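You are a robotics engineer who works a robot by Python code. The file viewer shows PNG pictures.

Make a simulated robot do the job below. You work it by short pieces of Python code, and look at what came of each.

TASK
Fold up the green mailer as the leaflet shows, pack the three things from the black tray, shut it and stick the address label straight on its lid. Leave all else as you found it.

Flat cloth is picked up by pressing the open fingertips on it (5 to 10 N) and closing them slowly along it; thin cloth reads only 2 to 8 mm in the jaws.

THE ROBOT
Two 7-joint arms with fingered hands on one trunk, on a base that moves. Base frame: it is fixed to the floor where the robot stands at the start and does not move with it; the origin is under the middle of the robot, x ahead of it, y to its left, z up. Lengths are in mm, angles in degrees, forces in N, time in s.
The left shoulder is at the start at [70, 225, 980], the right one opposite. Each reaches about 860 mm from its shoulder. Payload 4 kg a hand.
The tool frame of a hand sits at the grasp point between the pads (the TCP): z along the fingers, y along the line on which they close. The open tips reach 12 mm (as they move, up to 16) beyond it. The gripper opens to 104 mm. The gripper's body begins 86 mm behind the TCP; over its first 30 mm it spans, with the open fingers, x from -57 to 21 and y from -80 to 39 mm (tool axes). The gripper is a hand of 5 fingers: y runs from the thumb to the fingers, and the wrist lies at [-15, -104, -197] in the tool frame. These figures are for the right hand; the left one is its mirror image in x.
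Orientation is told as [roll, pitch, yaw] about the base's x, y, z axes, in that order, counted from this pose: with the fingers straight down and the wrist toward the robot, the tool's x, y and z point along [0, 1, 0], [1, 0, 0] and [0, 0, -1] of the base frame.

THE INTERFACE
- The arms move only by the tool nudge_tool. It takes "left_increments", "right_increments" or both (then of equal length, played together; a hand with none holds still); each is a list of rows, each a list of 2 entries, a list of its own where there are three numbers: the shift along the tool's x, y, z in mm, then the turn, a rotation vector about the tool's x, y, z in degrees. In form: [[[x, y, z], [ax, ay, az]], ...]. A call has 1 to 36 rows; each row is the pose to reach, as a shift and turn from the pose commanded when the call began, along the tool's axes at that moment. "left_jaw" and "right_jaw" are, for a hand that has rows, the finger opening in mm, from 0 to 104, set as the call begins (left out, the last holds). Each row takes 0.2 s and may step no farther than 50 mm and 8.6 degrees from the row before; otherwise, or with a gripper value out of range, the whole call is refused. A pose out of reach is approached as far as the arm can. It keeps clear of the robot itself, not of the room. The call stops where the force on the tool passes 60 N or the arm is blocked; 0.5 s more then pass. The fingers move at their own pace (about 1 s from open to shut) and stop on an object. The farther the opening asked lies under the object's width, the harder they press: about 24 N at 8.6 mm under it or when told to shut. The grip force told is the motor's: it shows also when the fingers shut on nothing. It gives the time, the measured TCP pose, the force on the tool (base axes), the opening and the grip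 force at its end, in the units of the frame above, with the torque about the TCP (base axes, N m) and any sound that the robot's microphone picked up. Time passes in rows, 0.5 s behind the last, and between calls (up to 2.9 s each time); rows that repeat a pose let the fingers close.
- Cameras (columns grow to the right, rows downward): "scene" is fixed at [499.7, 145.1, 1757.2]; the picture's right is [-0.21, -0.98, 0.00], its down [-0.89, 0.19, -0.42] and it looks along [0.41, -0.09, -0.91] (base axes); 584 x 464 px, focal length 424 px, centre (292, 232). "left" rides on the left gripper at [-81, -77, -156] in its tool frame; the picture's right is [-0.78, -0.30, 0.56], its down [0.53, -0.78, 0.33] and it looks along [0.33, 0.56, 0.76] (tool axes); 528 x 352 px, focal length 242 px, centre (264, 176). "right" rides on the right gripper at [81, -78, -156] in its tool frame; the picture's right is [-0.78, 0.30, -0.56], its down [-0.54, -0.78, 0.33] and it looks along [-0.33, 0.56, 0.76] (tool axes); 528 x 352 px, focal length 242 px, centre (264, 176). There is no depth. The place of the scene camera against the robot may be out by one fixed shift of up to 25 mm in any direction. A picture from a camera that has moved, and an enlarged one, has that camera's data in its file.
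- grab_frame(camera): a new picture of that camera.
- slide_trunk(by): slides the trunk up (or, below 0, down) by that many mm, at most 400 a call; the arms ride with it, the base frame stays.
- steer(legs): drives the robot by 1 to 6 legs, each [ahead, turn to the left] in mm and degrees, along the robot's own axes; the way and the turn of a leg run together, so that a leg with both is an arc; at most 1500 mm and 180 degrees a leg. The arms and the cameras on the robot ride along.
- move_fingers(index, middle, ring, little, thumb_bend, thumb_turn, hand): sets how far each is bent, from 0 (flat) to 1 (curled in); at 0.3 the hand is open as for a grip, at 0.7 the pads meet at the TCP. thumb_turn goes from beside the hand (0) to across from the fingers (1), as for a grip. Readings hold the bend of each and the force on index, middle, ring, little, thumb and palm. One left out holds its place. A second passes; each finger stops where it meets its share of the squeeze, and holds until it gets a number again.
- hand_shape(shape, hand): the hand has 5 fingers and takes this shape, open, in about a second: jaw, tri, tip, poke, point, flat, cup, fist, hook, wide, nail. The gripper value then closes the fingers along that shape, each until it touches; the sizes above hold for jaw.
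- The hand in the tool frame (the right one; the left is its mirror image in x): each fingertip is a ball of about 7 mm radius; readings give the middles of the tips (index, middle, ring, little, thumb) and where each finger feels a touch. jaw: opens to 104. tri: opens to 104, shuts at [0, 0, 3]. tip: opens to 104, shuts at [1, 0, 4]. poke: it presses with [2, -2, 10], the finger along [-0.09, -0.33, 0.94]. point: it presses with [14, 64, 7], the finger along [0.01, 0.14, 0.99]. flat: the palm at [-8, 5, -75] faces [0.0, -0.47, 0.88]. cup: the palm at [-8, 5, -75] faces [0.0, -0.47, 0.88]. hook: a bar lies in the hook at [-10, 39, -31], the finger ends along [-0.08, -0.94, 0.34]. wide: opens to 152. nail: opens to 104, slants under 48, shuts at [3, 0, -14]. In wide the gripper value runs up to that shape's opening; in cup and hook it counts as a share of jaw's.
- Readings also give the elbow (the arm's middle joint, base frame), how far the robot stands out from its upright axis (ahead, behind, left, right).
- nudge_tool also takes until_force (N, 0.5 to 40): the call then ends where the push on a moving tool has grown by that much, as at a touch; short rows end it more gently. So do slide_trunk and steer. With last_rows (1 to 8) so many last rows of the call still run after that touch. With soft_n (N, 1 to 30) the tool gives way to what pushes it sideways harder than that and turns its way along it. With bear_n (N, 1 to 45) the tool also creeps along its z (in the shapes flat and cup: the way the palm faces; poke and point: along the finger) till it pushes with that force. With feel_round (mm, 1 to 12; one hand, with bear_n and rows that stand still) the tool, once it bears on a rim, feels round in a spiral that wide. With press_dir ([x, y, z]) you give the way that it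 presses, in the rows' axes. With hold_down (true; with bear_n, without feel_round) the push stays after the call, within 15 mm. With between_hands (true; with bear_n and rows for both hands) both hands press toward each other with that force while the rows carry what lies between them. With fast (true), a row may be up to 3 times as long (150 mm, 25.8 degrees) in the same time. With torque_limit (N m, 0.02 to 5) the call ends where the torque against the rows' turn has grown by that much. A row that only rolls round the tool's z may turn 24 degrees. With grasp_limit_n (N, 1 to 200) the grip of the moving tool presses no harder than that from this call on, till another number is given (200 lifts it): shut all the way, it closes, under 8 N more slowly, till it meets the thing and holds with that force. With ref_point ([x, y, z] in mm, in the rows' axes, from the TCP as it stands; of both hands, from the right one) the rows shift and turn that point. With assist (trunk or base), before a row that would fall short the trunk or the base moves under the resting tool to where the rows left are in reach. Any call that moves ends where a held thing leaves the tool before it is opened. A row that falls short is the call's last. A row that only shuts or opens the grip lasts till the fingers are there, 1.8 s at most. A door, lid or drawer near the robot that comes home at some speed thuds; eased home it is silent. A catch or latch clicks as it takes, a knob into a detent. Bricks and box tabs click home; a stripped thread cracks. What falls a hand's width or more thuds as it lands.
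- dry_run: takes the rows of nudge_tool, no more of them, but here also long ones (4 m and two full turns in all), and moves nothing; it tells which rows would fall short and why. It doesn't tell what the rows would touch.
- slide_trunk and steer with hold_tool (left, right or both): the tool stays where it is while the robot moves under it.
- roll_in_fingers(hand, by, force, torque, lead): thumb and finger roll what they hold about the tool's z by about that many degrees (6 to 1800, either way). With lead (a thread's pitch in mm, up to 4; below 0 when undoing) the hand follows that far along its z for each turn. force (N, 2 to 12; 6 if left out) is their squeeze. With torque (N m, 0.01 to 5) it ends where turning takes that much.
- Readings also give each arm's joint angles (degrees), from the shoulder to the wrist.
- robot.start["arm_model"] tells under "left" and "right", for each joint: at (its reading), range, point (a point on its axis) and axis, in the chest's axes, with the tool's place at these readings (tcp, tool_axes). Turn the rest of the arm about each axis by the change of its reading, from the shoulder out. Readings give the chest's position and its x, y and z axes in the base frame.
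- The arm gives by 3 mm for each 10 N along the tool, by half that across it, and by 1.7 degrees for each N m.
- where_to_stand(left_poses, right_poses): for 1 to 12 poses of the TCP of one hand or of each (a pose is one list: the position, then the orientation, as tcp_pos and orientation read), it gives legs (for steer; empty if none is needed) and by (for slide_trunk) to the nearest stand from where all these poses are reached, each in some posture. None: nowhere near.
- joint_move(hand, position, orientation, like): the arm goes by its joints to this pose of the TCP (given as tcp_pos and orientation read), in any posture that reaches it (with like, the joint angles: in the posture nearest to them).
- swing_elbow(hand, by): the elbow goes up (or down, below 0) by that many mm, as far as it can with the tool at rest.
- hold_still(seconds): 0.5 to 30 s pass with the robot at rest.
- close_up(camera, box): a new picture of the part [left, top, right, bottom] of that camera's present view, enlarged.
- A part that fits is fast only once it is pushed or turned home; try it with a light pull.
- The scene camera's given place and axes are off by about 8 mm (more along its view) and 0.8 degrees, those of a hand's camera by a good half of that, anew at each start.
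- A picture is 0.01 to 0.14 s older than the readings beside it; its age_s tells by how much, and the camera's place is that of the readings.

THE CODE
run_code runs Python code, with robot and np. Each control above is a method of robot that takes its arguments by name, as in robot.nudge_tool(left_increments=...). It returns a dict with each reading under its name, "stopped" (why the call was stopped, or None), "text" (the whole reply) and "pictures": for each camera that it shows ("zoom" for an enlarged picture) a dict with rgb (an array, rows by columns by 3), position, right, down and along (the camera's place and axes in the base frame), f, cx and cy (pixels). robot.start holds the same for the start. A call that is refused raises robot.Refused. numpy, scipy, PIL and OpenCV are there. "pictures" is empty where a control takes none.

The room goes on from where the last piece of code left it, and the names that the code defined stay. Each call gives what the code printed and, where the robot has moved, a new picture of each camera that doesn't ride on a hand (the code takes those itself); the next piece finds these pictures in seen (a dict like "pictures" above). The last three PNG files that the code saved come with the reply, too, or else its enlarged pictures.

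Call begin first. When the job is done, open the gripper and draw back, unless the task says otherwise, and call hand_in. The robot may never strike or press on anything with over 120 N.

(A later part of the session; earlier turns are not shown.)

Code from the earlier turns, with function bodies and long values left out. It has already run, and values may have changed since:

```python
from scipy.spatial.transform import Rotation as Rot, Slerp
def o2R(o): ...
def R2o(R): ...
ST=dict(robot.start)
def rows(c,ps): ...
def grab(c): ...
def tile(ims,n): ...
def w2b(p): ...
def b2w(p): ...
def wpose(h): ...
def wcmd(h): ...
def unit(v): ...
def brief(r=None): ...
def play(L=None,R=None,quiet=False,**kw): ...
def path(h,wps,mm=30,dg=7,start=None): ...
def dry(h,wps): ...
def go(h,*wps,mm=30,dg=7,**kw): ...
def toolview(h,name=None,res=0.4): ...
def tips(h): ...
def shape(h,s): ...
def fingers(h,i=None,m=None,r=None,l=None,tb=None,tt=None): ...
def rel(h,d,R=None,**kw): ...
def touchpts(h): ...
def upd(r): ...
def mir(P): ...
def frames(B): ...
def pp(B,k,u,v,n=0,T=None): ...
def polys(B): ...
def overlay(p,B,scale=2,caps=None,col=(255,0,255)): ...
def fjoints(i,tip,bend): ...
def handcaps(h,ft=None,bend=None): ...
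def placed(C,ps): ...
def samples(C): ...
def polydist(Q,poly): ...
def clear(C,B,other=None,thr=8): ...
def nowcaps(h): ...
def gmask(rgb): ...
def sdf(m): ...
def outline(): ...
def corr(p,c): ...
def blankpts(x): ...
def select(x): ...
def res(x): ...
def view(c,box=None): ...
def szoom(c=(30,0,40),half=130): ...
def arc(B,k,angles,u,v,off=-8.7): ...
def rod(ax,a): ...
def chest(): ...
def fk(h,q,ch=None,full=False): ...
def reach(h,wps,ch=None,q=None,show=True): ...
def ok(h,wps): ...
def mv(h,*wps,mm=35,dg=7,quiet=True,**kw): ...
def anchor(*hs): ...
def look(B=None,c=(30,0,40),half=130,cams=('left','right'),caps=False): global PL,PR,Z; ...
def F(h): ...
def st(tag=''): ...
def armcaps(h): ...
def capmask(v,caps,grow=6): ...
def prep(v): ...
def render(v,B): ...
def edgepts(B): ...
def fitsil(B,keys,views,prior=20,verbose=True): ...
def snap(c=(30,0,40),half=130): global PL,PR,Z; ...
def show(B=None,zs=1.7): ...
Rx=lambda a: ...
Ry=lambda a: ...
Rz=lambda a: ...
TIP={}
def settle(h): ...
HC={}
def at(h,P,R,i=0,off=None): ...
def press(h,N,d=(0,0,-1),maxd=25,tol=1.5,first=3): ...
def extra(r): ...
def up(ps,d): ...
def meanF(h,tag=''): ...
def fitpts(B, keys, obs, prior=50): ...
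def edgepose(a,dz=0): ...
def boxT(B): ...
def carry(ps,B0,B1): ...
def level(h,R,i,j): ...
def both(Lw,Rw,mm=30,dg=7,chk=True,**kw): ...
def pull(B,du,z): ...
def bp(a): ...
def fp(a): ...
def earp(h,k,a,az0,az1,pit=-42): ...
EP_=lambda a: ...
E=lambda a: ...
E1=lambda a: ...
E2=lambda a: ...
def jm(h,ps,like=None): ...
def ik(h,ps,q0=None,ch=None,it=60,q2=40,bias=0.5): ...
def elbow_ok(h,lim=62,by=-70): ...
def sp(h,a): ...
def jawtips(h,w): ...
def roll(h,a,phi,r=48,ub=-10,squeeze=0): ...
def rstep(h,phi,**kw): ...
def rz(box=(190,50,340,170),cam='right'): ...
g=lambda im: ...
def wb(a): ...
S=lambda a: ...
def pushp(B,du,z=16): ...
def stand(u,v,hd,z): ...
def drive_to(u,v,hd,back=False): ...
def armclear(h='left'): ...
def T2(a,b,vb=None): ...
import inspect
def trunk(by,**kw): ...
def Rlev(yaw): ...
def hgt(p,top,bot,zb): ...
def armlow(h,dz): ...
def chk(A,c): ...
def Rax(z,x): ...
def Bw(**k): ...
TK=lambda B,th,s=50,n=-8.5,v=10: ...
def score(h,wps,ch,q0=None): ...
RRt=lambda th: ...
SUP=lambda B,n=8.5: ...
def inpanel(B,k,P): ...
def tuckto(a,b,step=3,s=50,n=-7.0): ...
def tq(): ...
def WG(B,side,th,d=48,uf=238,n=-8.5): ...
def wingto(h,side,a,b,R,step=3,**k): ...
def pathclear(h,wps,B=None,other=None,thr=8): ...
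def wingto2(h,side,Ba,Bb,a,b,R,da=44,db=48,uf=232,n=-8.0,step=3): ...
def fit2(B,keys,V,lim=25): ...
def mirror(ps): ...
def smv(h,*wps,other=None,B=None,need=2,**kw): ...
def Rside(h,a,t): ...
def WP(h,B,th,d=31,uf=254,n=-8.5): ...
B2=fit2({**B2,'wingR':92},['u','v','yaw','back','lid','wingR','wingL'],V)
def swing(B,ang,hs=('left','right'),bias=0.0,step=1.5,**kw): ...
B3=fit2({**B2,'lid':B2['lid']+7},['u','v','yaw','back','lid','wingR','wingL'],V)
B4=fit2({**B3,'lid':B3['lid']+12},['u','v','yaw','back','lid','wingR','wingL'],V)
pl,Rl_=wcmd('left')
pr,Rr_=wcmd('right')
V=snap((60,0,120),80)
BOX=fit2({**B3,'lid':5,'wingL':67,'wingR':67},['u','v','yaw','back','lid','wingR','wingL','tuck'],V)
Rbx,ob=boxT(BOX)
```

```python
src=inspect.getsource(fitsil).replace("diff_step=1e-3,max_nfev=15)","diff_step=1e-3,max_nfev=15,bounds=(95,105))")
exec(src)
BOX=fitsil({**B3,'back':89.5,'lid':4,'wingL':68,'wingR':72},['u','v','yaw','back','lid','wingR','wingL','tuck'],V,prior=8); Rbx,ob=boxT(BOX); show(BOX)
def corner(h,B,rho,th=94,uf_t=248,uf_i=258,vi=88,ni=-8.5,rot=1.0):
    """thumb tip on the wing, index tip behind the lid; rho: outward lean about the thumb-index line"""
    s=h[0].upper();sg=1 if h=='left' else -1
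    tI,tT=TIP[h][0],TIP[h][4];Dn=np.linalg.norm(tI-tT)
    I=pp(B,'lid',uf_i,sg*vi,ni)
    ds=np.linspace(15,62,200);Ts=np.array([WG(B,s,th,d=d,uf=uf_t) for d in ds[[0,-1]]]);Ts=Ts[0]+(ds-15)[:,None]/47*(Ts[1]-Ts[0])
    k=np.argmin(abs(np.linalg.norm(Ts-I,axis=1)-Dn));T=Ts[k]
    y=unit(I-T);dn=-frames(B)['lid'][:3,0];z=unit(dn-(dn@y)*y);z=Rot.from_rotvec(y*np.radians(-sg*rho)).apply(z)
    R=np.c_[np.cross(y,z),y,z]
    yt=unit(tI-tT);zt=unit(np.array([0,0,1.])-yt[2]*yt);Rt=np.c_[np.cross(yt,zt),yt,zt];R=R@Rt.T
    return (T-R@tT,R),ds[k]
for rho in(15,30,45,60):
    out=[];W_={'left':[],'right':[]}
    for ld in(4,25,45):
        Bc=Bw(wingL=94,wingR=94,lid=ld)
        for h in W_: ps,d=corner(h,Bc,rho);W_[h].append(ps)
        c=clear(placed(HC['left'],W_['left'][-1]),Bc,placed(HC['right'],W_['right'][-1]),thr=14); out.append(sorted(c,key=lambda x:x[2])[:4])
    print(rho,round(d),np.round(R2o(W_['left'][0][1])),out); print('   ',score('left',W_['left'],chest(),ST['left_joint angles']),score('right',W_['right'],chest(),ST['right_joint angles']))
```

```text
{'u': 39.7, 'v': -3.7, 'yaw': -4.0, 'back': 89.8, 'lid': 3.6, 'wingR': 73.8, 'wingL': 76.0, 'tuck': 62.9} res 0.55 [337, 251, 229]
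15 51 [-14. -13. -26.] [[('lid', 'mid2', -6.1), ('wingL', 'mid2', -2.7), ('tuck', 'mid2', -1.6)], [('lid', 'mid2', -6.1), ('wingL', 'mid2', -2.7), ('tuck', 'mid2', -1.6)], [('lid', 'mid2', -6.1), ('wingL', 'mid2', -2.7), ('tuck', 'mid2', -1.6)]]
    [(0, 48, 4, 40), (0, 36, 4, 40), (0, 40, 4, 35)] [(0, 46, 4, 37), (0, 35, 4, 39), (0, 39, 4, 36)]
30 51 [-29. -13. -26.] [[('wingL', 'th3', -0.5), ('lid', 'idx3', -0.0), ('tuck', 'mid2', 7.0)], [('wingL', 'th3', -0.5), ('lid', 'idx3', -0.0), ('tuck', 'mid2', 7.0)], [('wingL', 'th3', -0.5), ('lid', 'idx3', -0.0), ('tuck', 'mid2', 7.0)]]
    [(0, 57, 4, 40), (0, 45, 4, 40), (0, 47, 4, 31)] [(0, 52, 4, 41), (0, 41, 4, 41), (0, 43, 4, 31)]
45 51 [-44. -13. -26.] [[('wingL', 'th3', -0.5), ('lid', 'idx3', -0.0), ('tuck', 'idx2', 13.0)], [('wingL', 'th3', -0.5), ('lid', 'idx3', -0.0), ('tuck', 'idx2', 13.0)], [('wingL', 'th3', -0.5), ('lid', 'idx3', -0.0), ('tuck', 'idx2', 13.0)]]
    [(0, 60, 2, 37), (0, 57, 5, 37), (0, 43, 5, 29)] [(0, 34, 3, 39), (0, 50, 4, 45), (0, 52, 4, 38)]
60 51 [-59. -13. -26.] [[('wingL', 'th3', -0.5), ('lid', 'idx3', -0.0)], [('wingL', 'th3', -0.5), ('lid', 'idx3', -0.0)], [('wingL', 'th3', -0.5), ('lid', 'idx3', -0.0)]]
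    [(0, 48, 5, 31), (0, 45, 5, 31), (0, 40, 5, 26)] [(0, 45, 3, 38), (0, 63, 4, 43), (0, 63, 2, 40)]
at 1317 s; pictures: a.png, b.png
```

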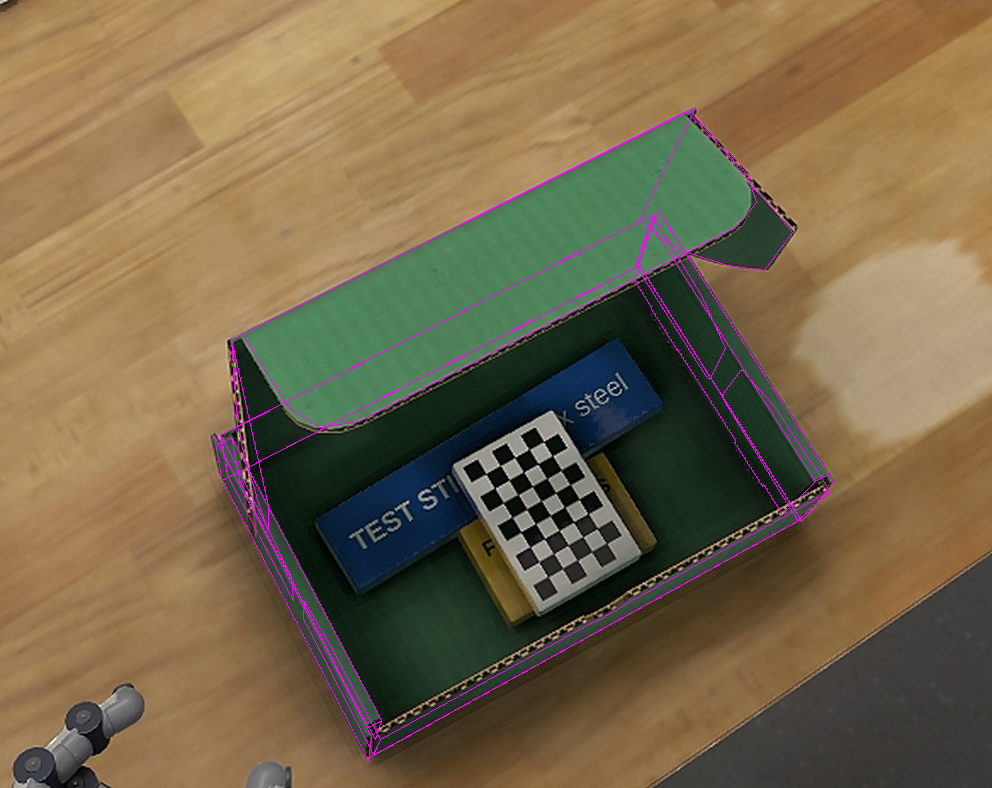

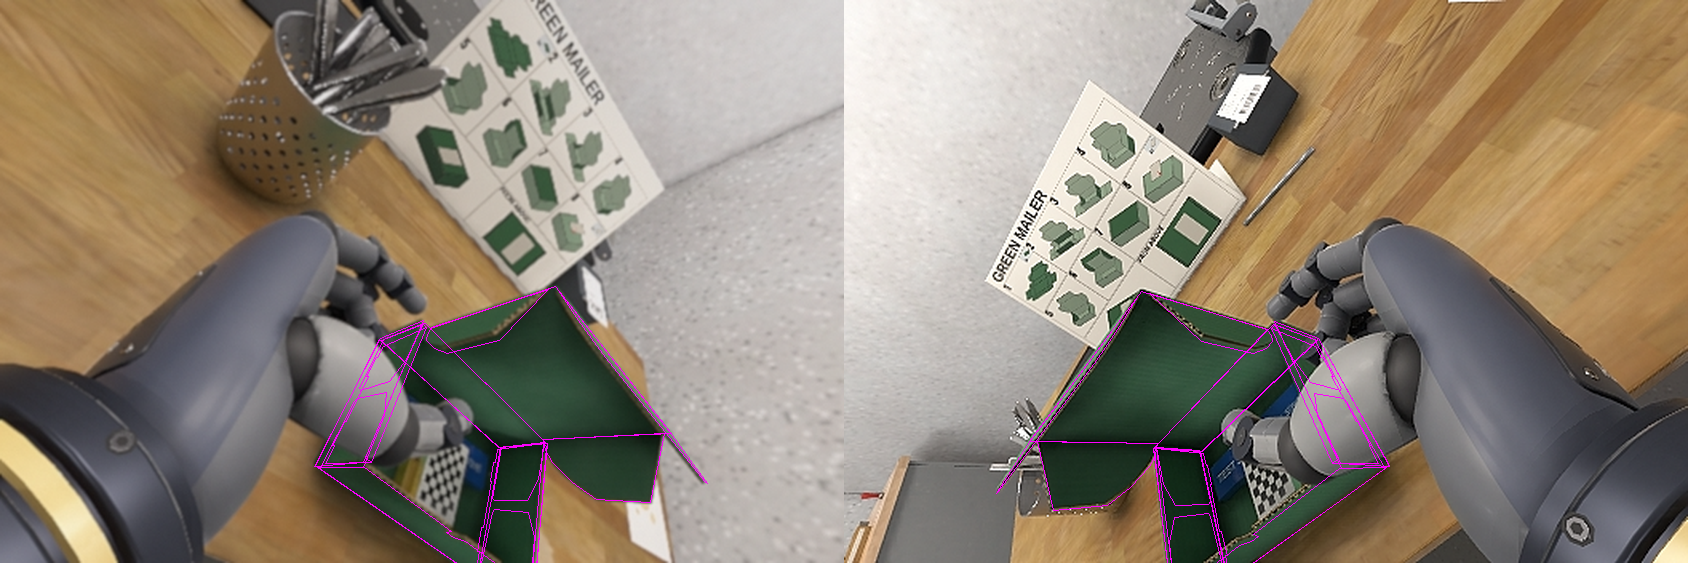

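```python
r=play(L=[wcmd('left')]*5,R=[wcmd('right')]*5,left_jaw=41,right_jaw=41,quiet=True); settle('left');settle('right')
CG={}
for h in('left','right'):
    sg=1 if h=='left' else -1
    CG[h],d=corner(h,BOX,52,th=93,uf_t=251,uf_i=262,ni=-12.5); print(h,d)
    p,R=CG[h]; pc,Rc=wcmd(h)
    smv(h,(pc+Rbx@[20,sg*20,30],Rc),(p+Rbx@[8,sg*80,20],R),(p+Rbx@[5,sg*28,0],R),mm=22)
settle('left');settle('right')
for h in CG: CG[h],d=corner(h,BOX,52,th=93,uf_t=251,uf_i=262,ni=-12.0)
r=both([(CG['left'][0]+Rbx@[3,14,0],CG['left'][1]),CG['left']],[(CG['right'][0]+Rbx@[3,-14,0],CG['right'][1]),CG['right']],mm=2.5); meanF('left','in')
V=snap((60,0,120),80); B2=fitsil(Bw(wingL=92,wingR=92,lid=5),['u','v','yaw','back','lid','wingR','wingL'],V,prior=8); show(B2)
def cinfo(B):
    for h in('left','right'): print(h,'thumb',np.round(inpanel(B,'wing'+h[0].upper(),tips(h)[4]),1),'index',np.round(inpanel(B,'lid',tips(h)[0]),1))
cinfo(B2)
```

```text
left 36.49246231155779
left path [(11.2, 'lid', 'idx3'), (11.2, 'wingL', 'idx3'), (26.8, 'obst:handles', 'palm')]
right 35.78391959798995
right path [(11.2, 'lid', 'idx3'), (11.2, 'wingR', 'idx3')]
in | L F [ 0.9  1.8 -0.1] [0.1, 0.0, 0.1, 0.0, 1.7, 0.0] | R F [-0.1 -1.4 -0.4] [0.0, 0.0, 0.0, 0.1, 1.9, 0.0]
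{'u': 39.7, 'v': -3.1, 'yaw': -4.0, 'back': 91.0, 'lid': 1.5, 'wingR': 94.3, 'wingL': 96.7} res 0.54 [281, 148, 142]
left thumb [245.5 144.7  -7.8] index [254.7  84.3 -10.8]
right thumb [ 250.3 -140.4   -9.5] index [261.7 -89.2 -14. ]
at 1332 s; pictures: scene, a.png, b.png
```

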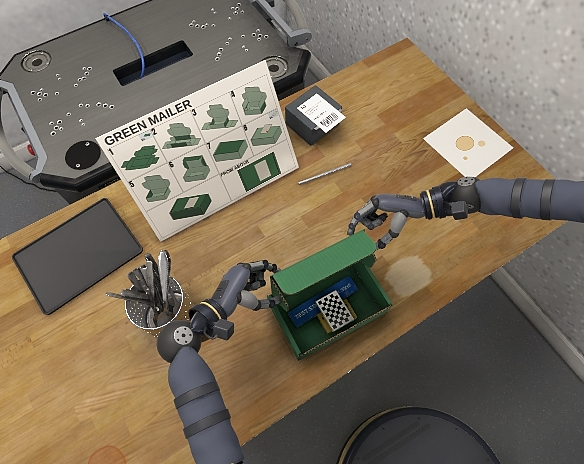

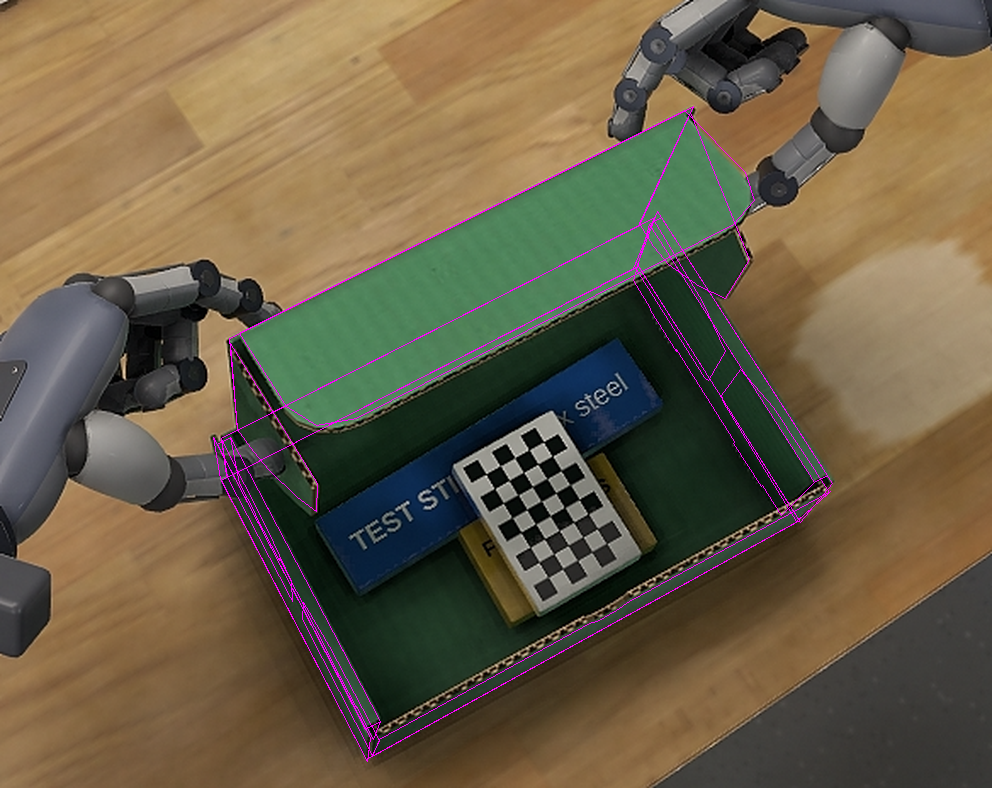

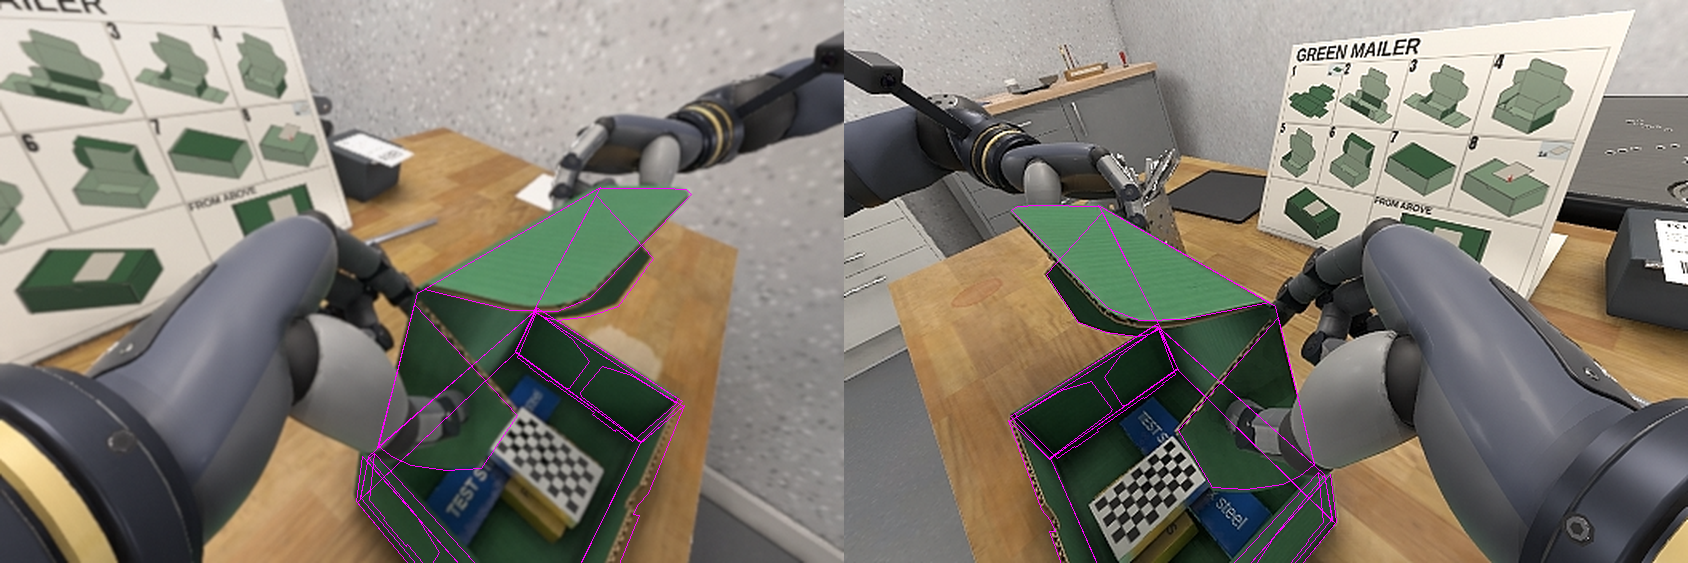

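```python
def swing2(B,ang,bias=0.0,step=1.5,offs=None,hs=('left','right'),**kw):
    hp=pp(B,'lid',144.8,0); T=frames(B)['lid']; ax=-T[:3,1]; n=max(1,int(abs(ang)/step)); S={}
    for h in hs:
        p,R=wcmd(h); L=[]
        for f in np.linspace(0,1,n+1)[1:]:
            Q=Rot.from_rotvec(ax*np.radians(ang*f)).as_matrix()
            o=-T[:3,0]*bias*f+(offs[h]*min(1,4*f) if offs else 0)
            L.append((hp+Q@(p+o-hp),Q@R))
        S[h[0].upper()]=L
    return play(**S,quiet=True,**kw)
r=swing2(B2,26,bias=4,step=1.7,offs={'left':Rbx@[-2,2,0],'right':Rbx@[-5,-1,0]}); st('26')
V=snap((60,0,120),80); B3=fitsil({**B2,'lid':B2['lid']+23,'wingL':92,'wingR':92},['u','v','yaw','back','lid','wingR','wingL'],V,prior=10); show(B3); cinfo(B3)
```

```text
26 | L F [0.9 1.3 3. ] [1.2, 0.0, 0.0, 0.0, 1.2, 0.0] | R F [-0.3 -1.5  0.1] [0.3, 0.0, 0.1, 0.0, 1.4, 0.0]
{'u': 36.6, 'v': -2.3, 'yaw': -3.1, 'back': 90.3, 'lid': 28.1, 'wingR': 87.8, 'wingL': 97.2} res 0.49 [222, 183, 167]
left thumb [243.4 138.2  -8.6] index [250.   88.2  -6.7]
right thumb [ 244.6 -149.9   -5.6] index [257.1 -89.9  -6.5]
at 1336 s; pictures: scene, a.png, b.png
```

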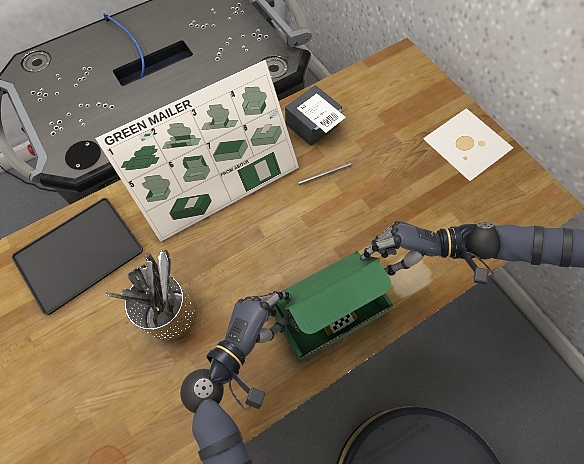

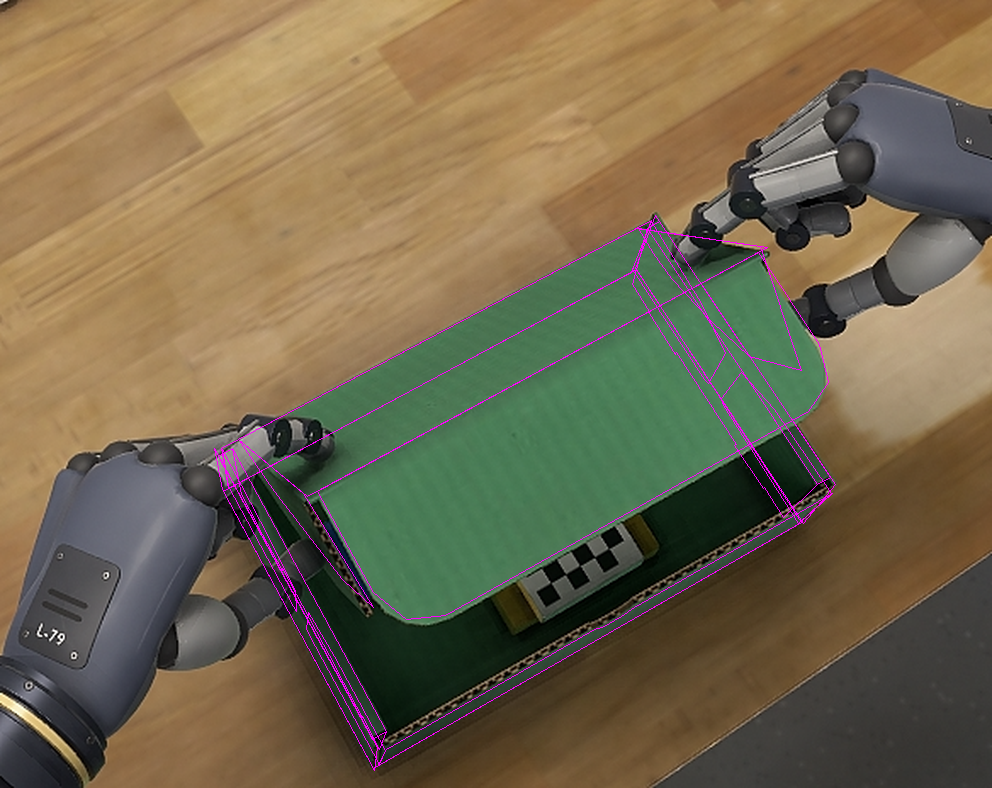

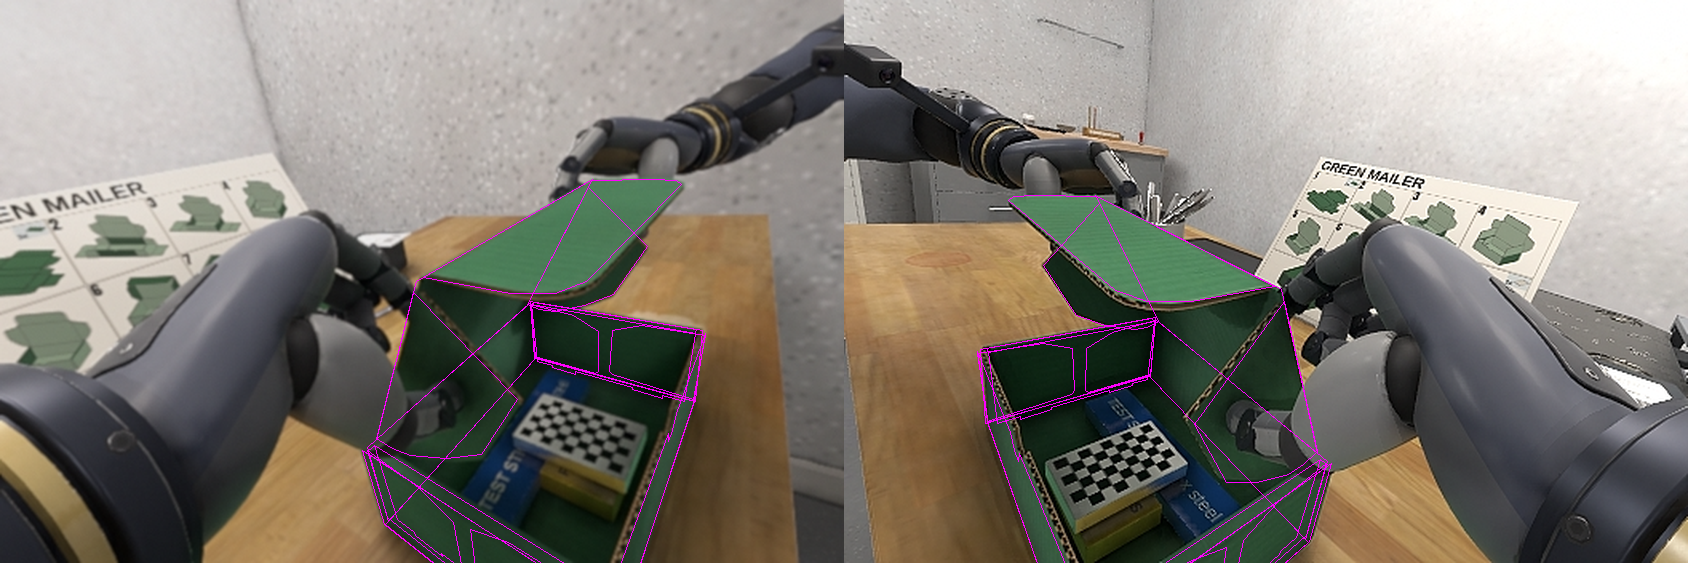

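```python
hp=pp(B3,'lid',144.8,0); ax=-frames(B3)['lid'][:3,1]; Q=Rot.from_rotvec(ax*np.radians(24)).as_matrix()
for h in('left','right'):
    p,R=wcmd(h); print(clear(placed(HC[h],(hp+Q@(p-hp),Q@R)),{**B3,'lid':52},thr=15), ok(h,[(hp+Q@(p-hp),Q@R)]))
r=swing2(B3,24,bias=1,step=1.7,offs={'left':Rbx@[0,2.5,0],'right':Rbx@[0,1,0]}); meanF('left','50')
V=snap((40,0,100),80); B4=fitsil({**B3,'lid':B3['lid']+23,'wingL':92,'wingR':90},['u','v','yaw','back','lid','tuck'],V,prior=10); show(B4); cinfo(B4)
```

```text
[('lid', 'idx3', 4.0), ('wingL', 'th3', 3.0)] True
[('lid', 'idx3', -1.5), ('tuck', 'idx2', 14.5), ('wingR', 'th3', -2.0)] True
50 | L F [0.8 0.8 0.6] [0.8, 0.0, 0.0, 0.1, 1.1, 0.0] | R F [ 0.4 -1.9  1.5] [0.8, 0.0, 0.0, 0.0, 1.3, 0.0]
{'u': 36.0, 'v': -2.1, 'yaw': -3.1, 'back': 91.0, 'lid': 50.7, 'tuck': 59.1} res 0.64 [172, 177, 155]
left thumb [241.1 144.9  -9.6] index [249.5  89.1  -6.1]
right thumb [ 246.1 -146.2   -6.4] index [257.  -88.9  -7.1]
at 1340 s; pictures: scene, a.png, b.png
```

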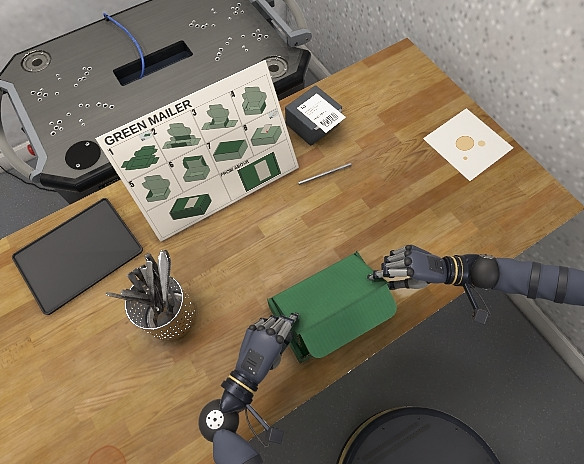

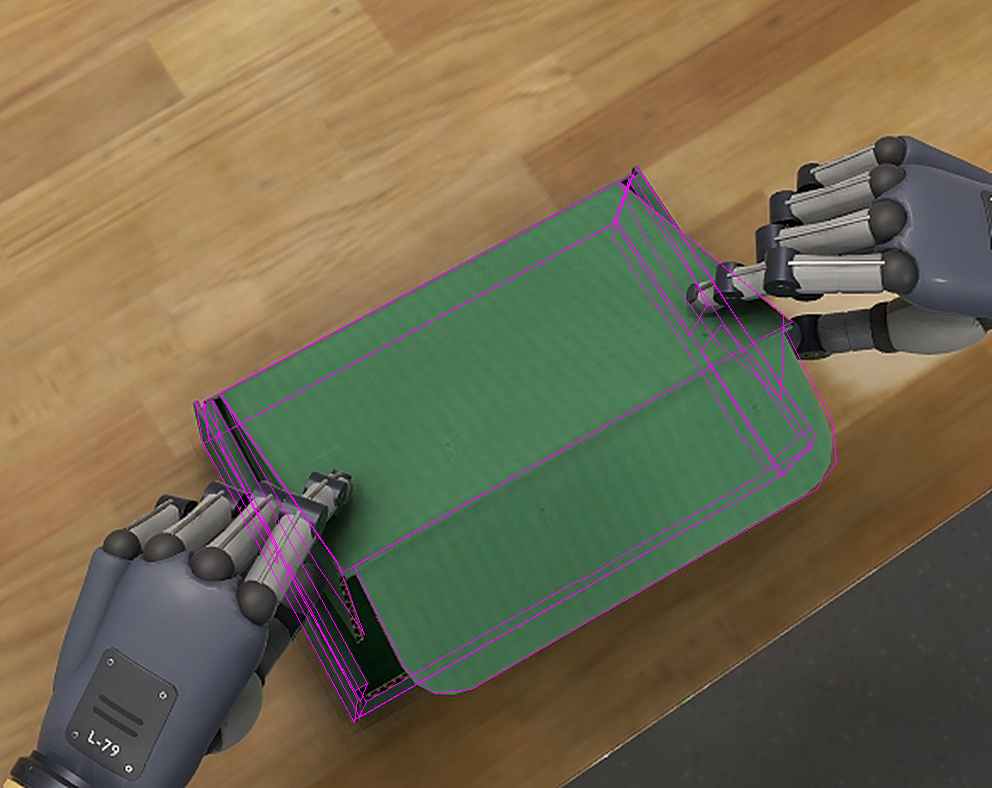

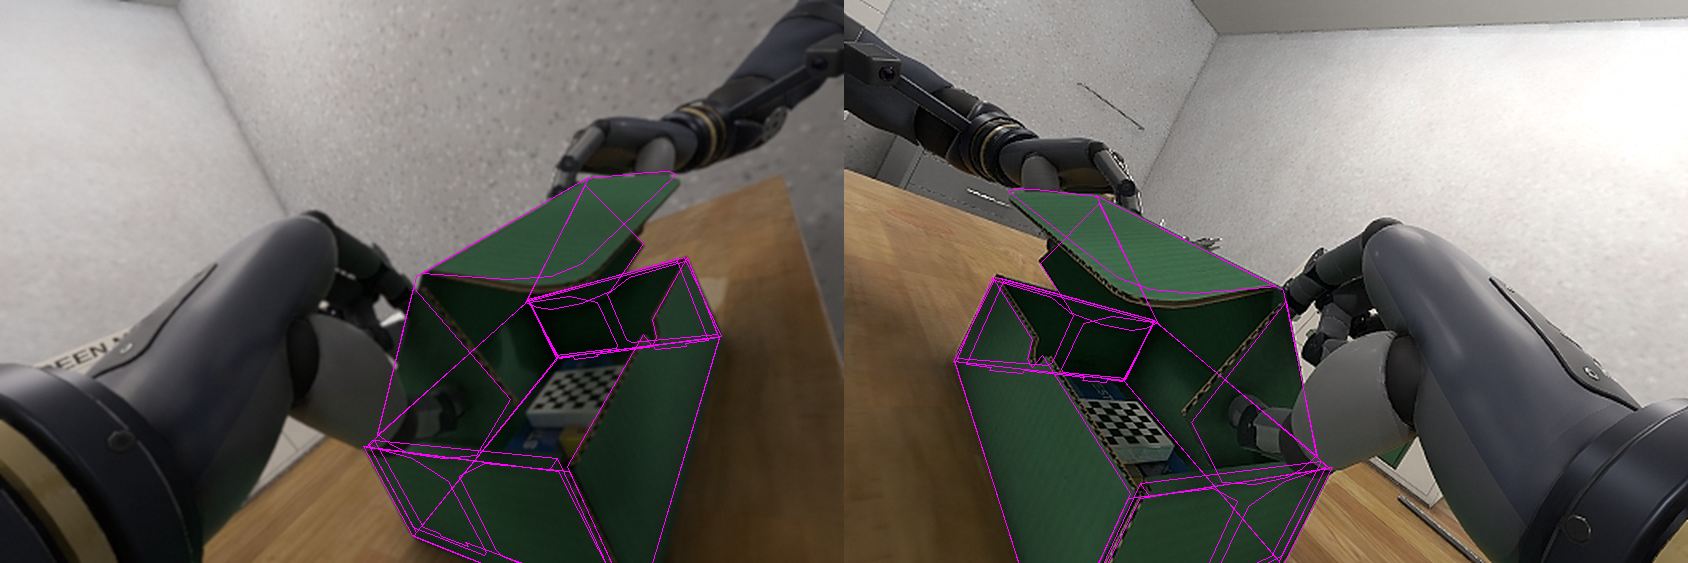

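```python
pl,Rl_=wcmd('left');pr,Rr_=wcmd('right'); Rbx,ob=boxT(B4)
r=both([(pl+Rbx@[0,7,0],Rl_)],[(pr+Rbx@[0,-7,0],Rr_)],mm=2); meanF('left','thumbs off')
for k in range(3):
    r=swing2(B4,-5,step=1.7); meanF('left',k)
pl,Rl_=wcmd('left');pr,Rr_=wcmd('right'); nl=-frames({**B4,'lid':36})['lid'][:3,2]
r=both([(pl+Rbx@[0,12,0]+nl*8,Rl_),(pl+Rbx@[0,60,0]+nl*15,Rl_)],[(pr+Rbx@[0,-12,0]+nl*8,Rr_),(pr+Rbx@[0,-60,0]+nl*15,Rr_)],mm=8)
V=snap((40,0,100),80); BOX=fitsil({**B4,'lid':40,'wingL':88,'wingR':88,'tuck':63},['u','v','yaw','back','front','lid','tuck'],V,prior=10); show(BOX); Rbx,ob=boxT(BOX)
```

```text
thumbs off | L F [ 0.2 -0.4 -0.1] [0.2, 0.0, 0.0, 0.0, 0.0, 0.0] | R F [ 0.5 -0.2  0.2] [0.8, 0.0, 0.0, 0.1, 0.0, 0.0]
0 | L F [ 0.2  0.2 -0.1] [0.0, 0.1, 0.0, 0.0, 0.1, 0.0] | R F [ 0.6  0.1 -0. ] [0.5, 0.0, 0.0, 0.0, 0.0, 0.1]
1 | L F [-0.   0.1  0.4] [0.1, 0.0, 0.0, 0.1, 0.0, 0.0] | R F [-0.   0.  -0.1] [0.0, 0.0, 0.0, 0.0, 0.0, 0.0]
2 | L F [-0.2 -0.   0.1] [0.1, 0.0, 0.0, 0.0, 0.0, 0.0] | R F [ 0.1  0.1 -0.2] [0.0, 0.1, 0.1, 0.0, 0.0, 0.1]
{'u': 34.5, 'v': -1.8, 'yaw': -2.9, 'back': 90.2, 'front': 88.9, 'lid': 40.5, 'tuck': 63.5} res 0.38 [275, 289, 270]
at 1350 s; pictures: scene, a.png, b.png
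```

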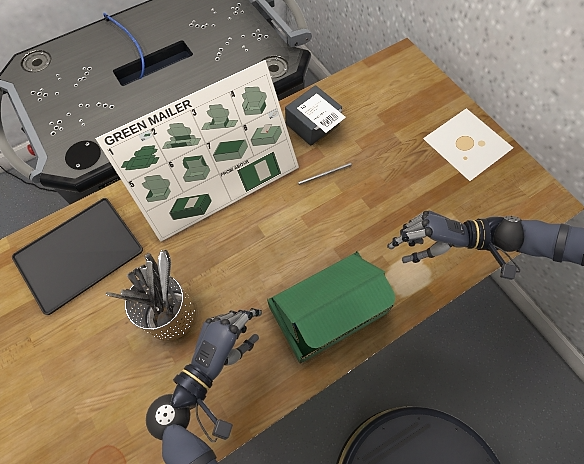

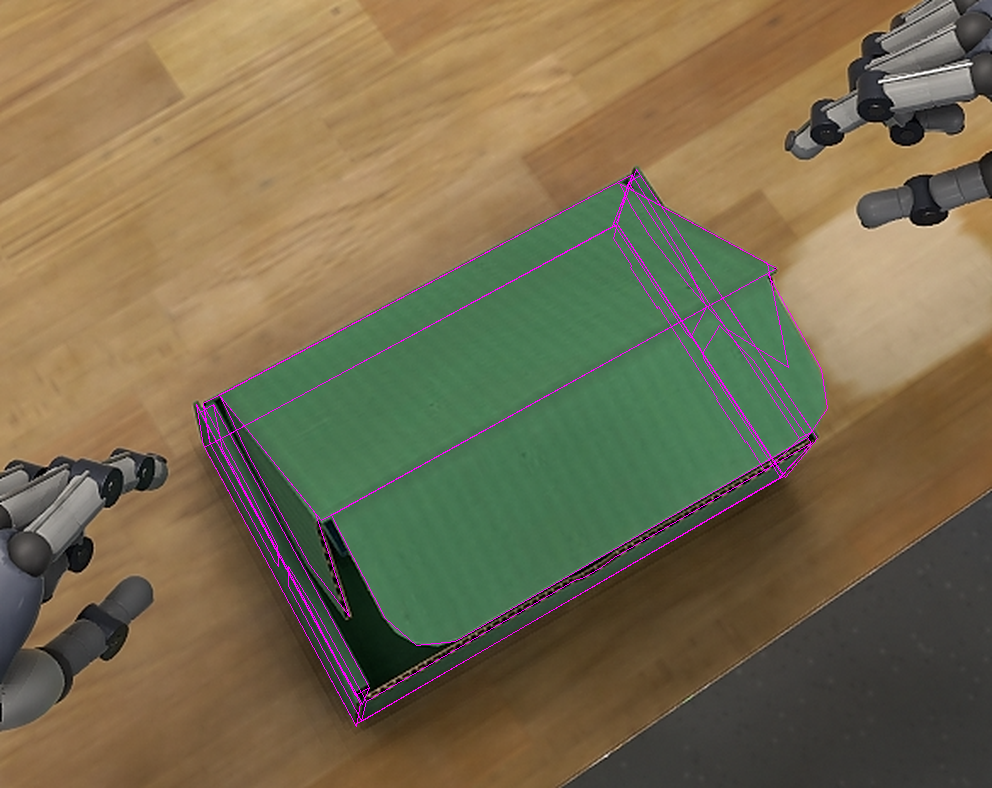

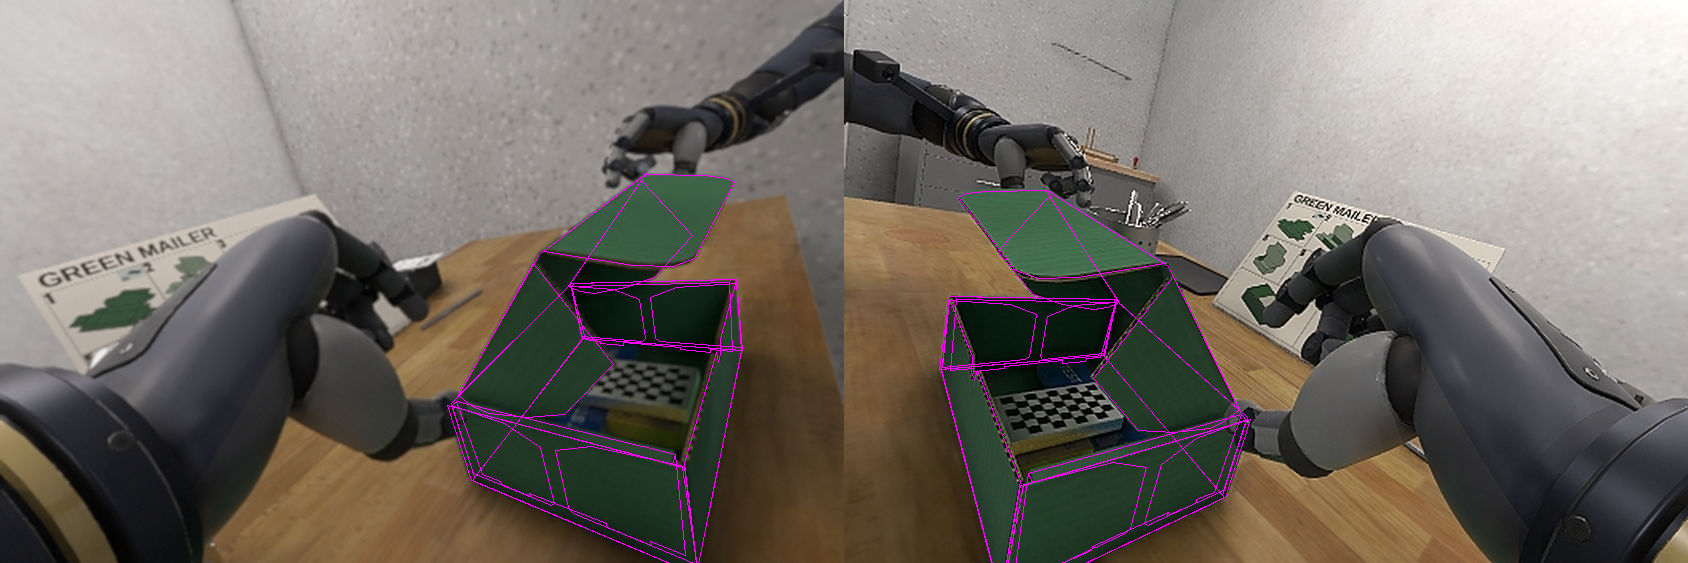

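```python
pl,Rl_=wcmd('left');pr,Rr_=wcmd('right')
r=both([(pl+[-40,40,40],Rl_)],[(pr+[0,-50,40],Rr_)],mm=20)
shape('left','point');shape('right','point');settle('left');settle('right')
RB=Rbx@o2R([0,-10,80]); BS=lambda B,n=-8.5:pp(B,'back',73.9+48,0,n)
CR=placed(HC['right'],at('right',BS(BOX),RB)); print(clear(CR,BOX,thr=20),score('right',[at('right',BS(BOX),RB)],chest(),ST['right_joint angles']))
def TP(B,ld,th,s,n=-8.5): return pp({**B,'lid':ld,'tuck':th},'tuck',288.6+s,0,n)
KEY=[(40.5,63.5,53),(50,74,52),(58,88,49),(61,104,46),(67,104,45)]
for a,t in[(35,30),(25,35),(45,30),(35,45)]:
    R=Rside('left',a,t);out=[]
    for ld,th,s in KEY:
        c=clear(placed(HC['left'],at('left',TP(BOX,ld,th,s),R)),Bw(lid=ld,tuck=th),CR,thr=10); out.append([x for x in c if not(x[0]=='tuck' and x[1]=='idx3' and x[2]>-0.3)])
    print(a,t,out,score('left',[at('left',TP(BOX,*k),R) for k in(KEY[0],KEY[-1])],chest(),ST['left_joint angles']))
```

```text
[('back', 'th3', -7.8), ('lid', 'th2', -9.6), ('wingR', 'th1', 17.0)] [(0, 25, 4, 6)]
35 30 [[], [], [], [], [('front', 'idx3', 7.5)]] [(0, 20, 4, 10), (0, 26, 7, 6)]
25 35 [[], [], [], [], [('front', 'idx3', 7.5)]] [(0, 21, 6, 3), (0, 24, 7, 3)]
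45 30 [[], [], [], [], [('front', 'idx3', 7.5)]] [(0, 15, 4, 17), (0, 30, 4, 12)]
35 45 [[], [], [], [], [('front', 'idx3', 7.5)]] [(0, 17, 6, 7), (0, 29, 4, 10)]
at 1356 s; pictures: scene
```

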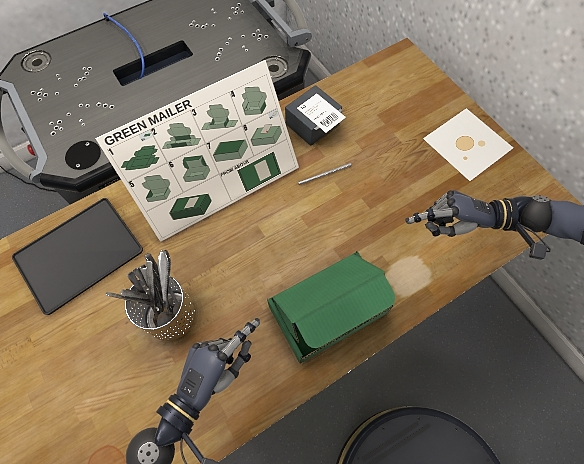

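```python
cp,cR=chest()
BS=lambda B,n=-8.5:pp(B,'back',73.9+55,0,n)
for o,ry in[((0,-10,90),15),((0,0,80),20),((0,10,70),20),((0,0,95),10),((0,10,60),30),((0,-10,100),8)]:
    R=Rbx@Ry(ry)@o2R(o);ps=at('right',BS(BOX),R)
    print(o,ry,[x for x in clear(placed(HC['right'],ps),BOX,thr=15) if x[:2]!=('back','idx3') or x[2]<-0.3],[score('right',[ps],(cp,Rz(t)@cR),ST['right_joint angles']) for t in(0,12,22)])
R=Rside('left',35,30)
print([score('left',[at('left',TP(BOX,*k),R) for k in(KEY[0],KEY[-1])],(cp,Rz(t)@cR),ST['left_joint angles']) for t in(0,12,22)],cp)
```

```text
(0, -10, 90) 15 [('lid', 'th3', 2.5)] [[(75, 0, 4, -8)], [(19, 5, 4, 9)], [(0, 28, 4, 31)]]
(0, 0, 80) 20 [('lid', 'idx3', 4.7)] [[(84, 0, 4, -12)], [(5, 5, 4, 7)], [(0, 39, 4, 34)]]
(0, 10, 70) 20 [('lid', 'idx3', 5.2)] [[(38, 7, 4, -8)], [(0, 20, 4, 11)], [(0, 35, 7, 34)]]
(0, 0, 95) 10 [('lid', 'idx2', 2.5)] [[(78, 0, 4, -11)], [(14, 5, 4, 6)], [(0, 33, 4, 31)]]
(0, 10, 60) 30 [('lid', 'idx3', 7.0)] [[(83, 0, 4, -14)], [(11, 5, 4, 3)], [(0, 27, 7, 28)]]
(0, -10, 100) 8 [('lid', 'idx2', 2.4)] [[(76, 0, 4, -7)], [(31, 3, 4, 7)], [(0, 9, 4, 21)]]
[[(0, 20, 4, 10), (0, 26, 7, 6)], [(0, 27, 4, 6), (0, 27, 2, 4)], [(0, 25, 2, 2), (0, 24, 2, 1)]] [-522.87  -28.11  493.7 ]
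at 1356 s; pictures: none, as the robot has not moved
```

```python
r=upd(robot.steer(legs=[[0,21]],hold_tool='both')); extra(r); anchor(); brief(); print(chest()[0],np.degrees(np.arctan2(chest()[1][1,0],chest()[1][0,0])))
RB=Rbx@Ry(18)@o2R([0,3,76])
ps=at('right',BS(BOX,-14),RB)
smv('right',(ps[0]+[10,-110,110],RB),(ps[0]+[12,0,60],RB),ps,mm=20); armlow('right',0)
RT=Rside('left',35,30)
ps=at('left',TP(BOX,*KEY[0],n=-22),RT)
smv('left',(ps[0]+[-40,130,40],RT),(ps[0]+[-10,0,25],RT),ps,mm=22); settle('left');settle('right')
V=snap((30,0,100),80); B2=fitsil(BOX,['u','v','yaw','back','front','lid','tuck'],V,prior=6); show(B2)
```

```text
L p=[ 21.6 199.6 195. ] o=[-28.7 -41.3 -42. ] F=[ 1.  -0.2  0.1] ff=[0.1, 0.0, 0.0, 0.0, 0.0, 0.0] w=0.2 q=[ 37  16 -20  61 106 -74 -63]
R p=[  30.6 -226.3  196.2] o=[ 29.  -44.9  34.3] F=[0.2 0.  0.6] ff=[0.0, 0.1, 0.0, 0.1, 0.0, 0.0] w=95.8 q=[ 22  86 -66  96  42  45  45]
[-521.03  -28.03  493.8 ] 17.939085664855572
right path [(5.5, 'back', 'idx3'), (8.4, 'lid', 'idx3')]
right elbow [ -88. -295.  371.] [('floor', 'idx3', 47.2), ('back', 'idx3', 5.4), ('lid', 'th3', 8.8), ('beR', 'mid2', 55.9), ('wingR', 'mid2', 49.3), ('sideR', 'mid2', 57.0), ('brR', 'mid2', 53.8), ('inR', 'mid2', 53.8), ('table', 'idx3', 48.5)]
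left path []
{'u': 34.5, 'v': -1.9, 'yaw': -3.0, 'back': 90.2, 'front': 89.1, 'lid': 40.4, 'tuck': 62.9} res 0.3 [252, 155, 98]
at 1372 s; pictures: scene, a.png, b.png
```

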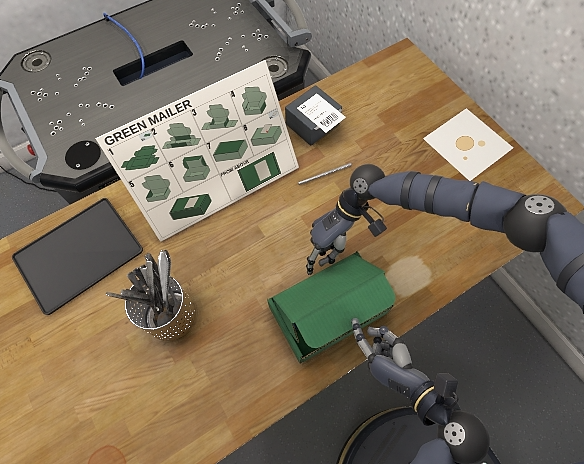

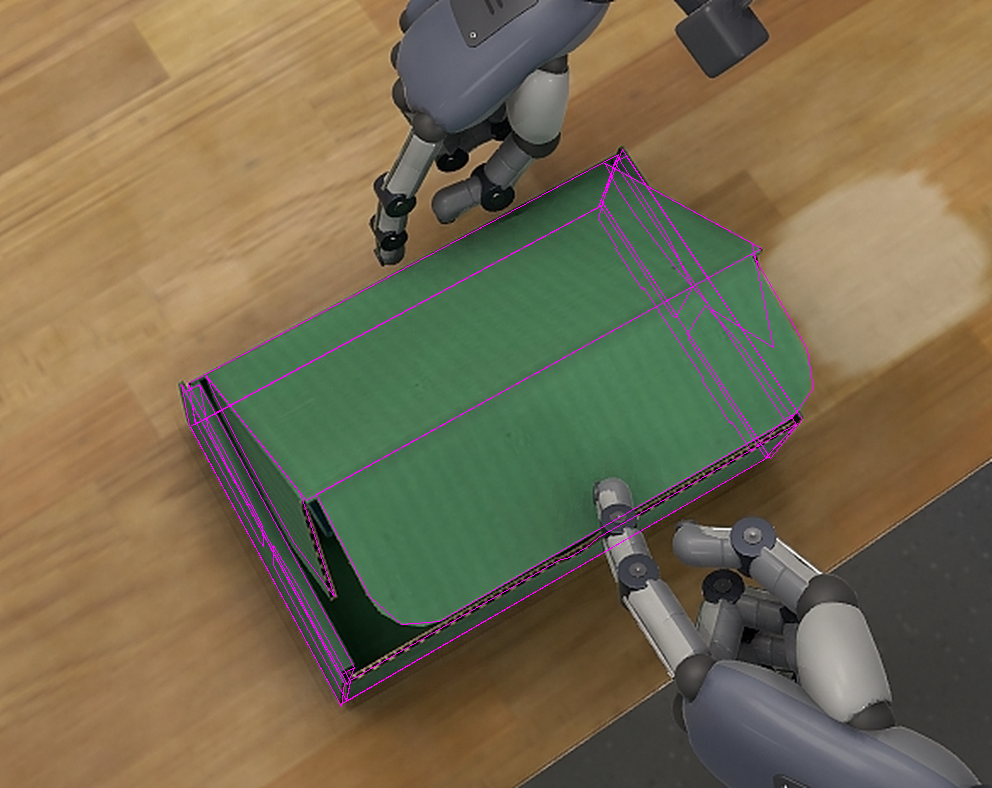

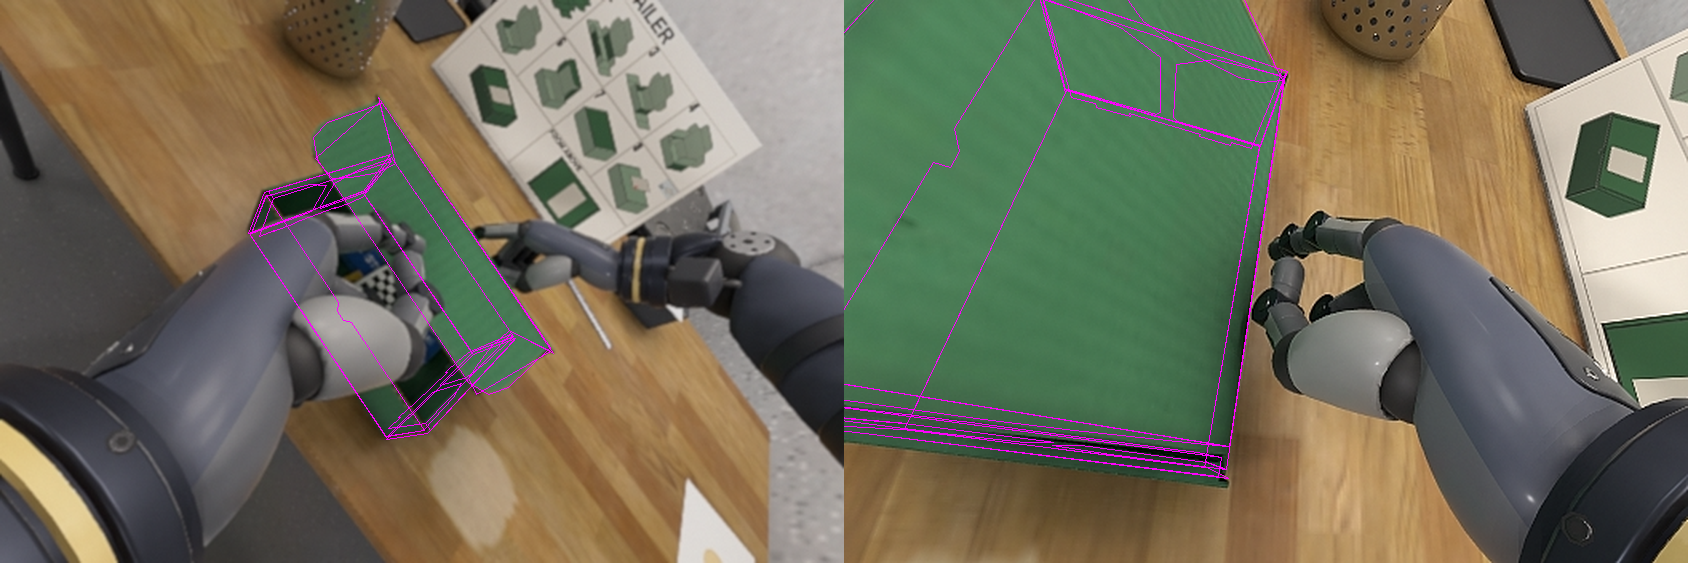

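```python
BOX=B2; Rbx,ob=boxT(BOX)
r=go('right',at('right',BS(BOX,-8.0),RB),mm=1.5,quiet=True)
r=go('left',at('left',TP(BOX,*KEY[0],n=-9),RT),mm=3,quiet=True)
def tpath(B,k0,k1,n,off=-8.3):
    return [at('left',TP(B,*(np.array(k0)+(np.array(k1)-np.array(k0))*f),n=off),RT) for f in np.linspace(0,1,n+1)[1:]]
r=play(L=tpath(BOX,KEY[0],KEY[1],10),quiet=True); meanF('left','B')
r=play(L=tpath(BOX,KEY[1],(56,88,49),10),quiet=True); meanF('left','C')
V=snap((30,0,100),80); B2=fitsil(Bw(lid=56,tuck=86),['u','v','yaw','back','lid','tuck'],V,prior=8); show(B2)
print(inpanel(B2,'tuck',tips('left')[0])-[288.6,0,0],ST.get('left_touch'))
```

```text
B | L F [-1.  -0.6  1.6] [1.5, 0.0, 0.0, 0.0, 0.1, 0.1] | R F [ 0.  -0.  -0.1] [0.0, 0.0, 0.1, 0.0, 0.0, 0.1]
C | L F [-1.9  0.9  1.6] [2.0, 0.0, 0.0, 0.0, 0.1, 0.0] | R F [ 0.  -0.2 -0. ] [0.1, 0.1, 0.0, 0.0, 0.0, 0.1]
{'u': 34.7, 'v': -2.3, 'yaw': -3.0, 'back': 90.7, 'lid': 54.1, 'tuck': 86.7} res 0.49 [262, 168, 126]
[51.44  1.54 -7.64] [[-10.7, 68.7, 5.3], None, None, None, None]
at 1382 s; pictures: scene, a.png, b.png
```

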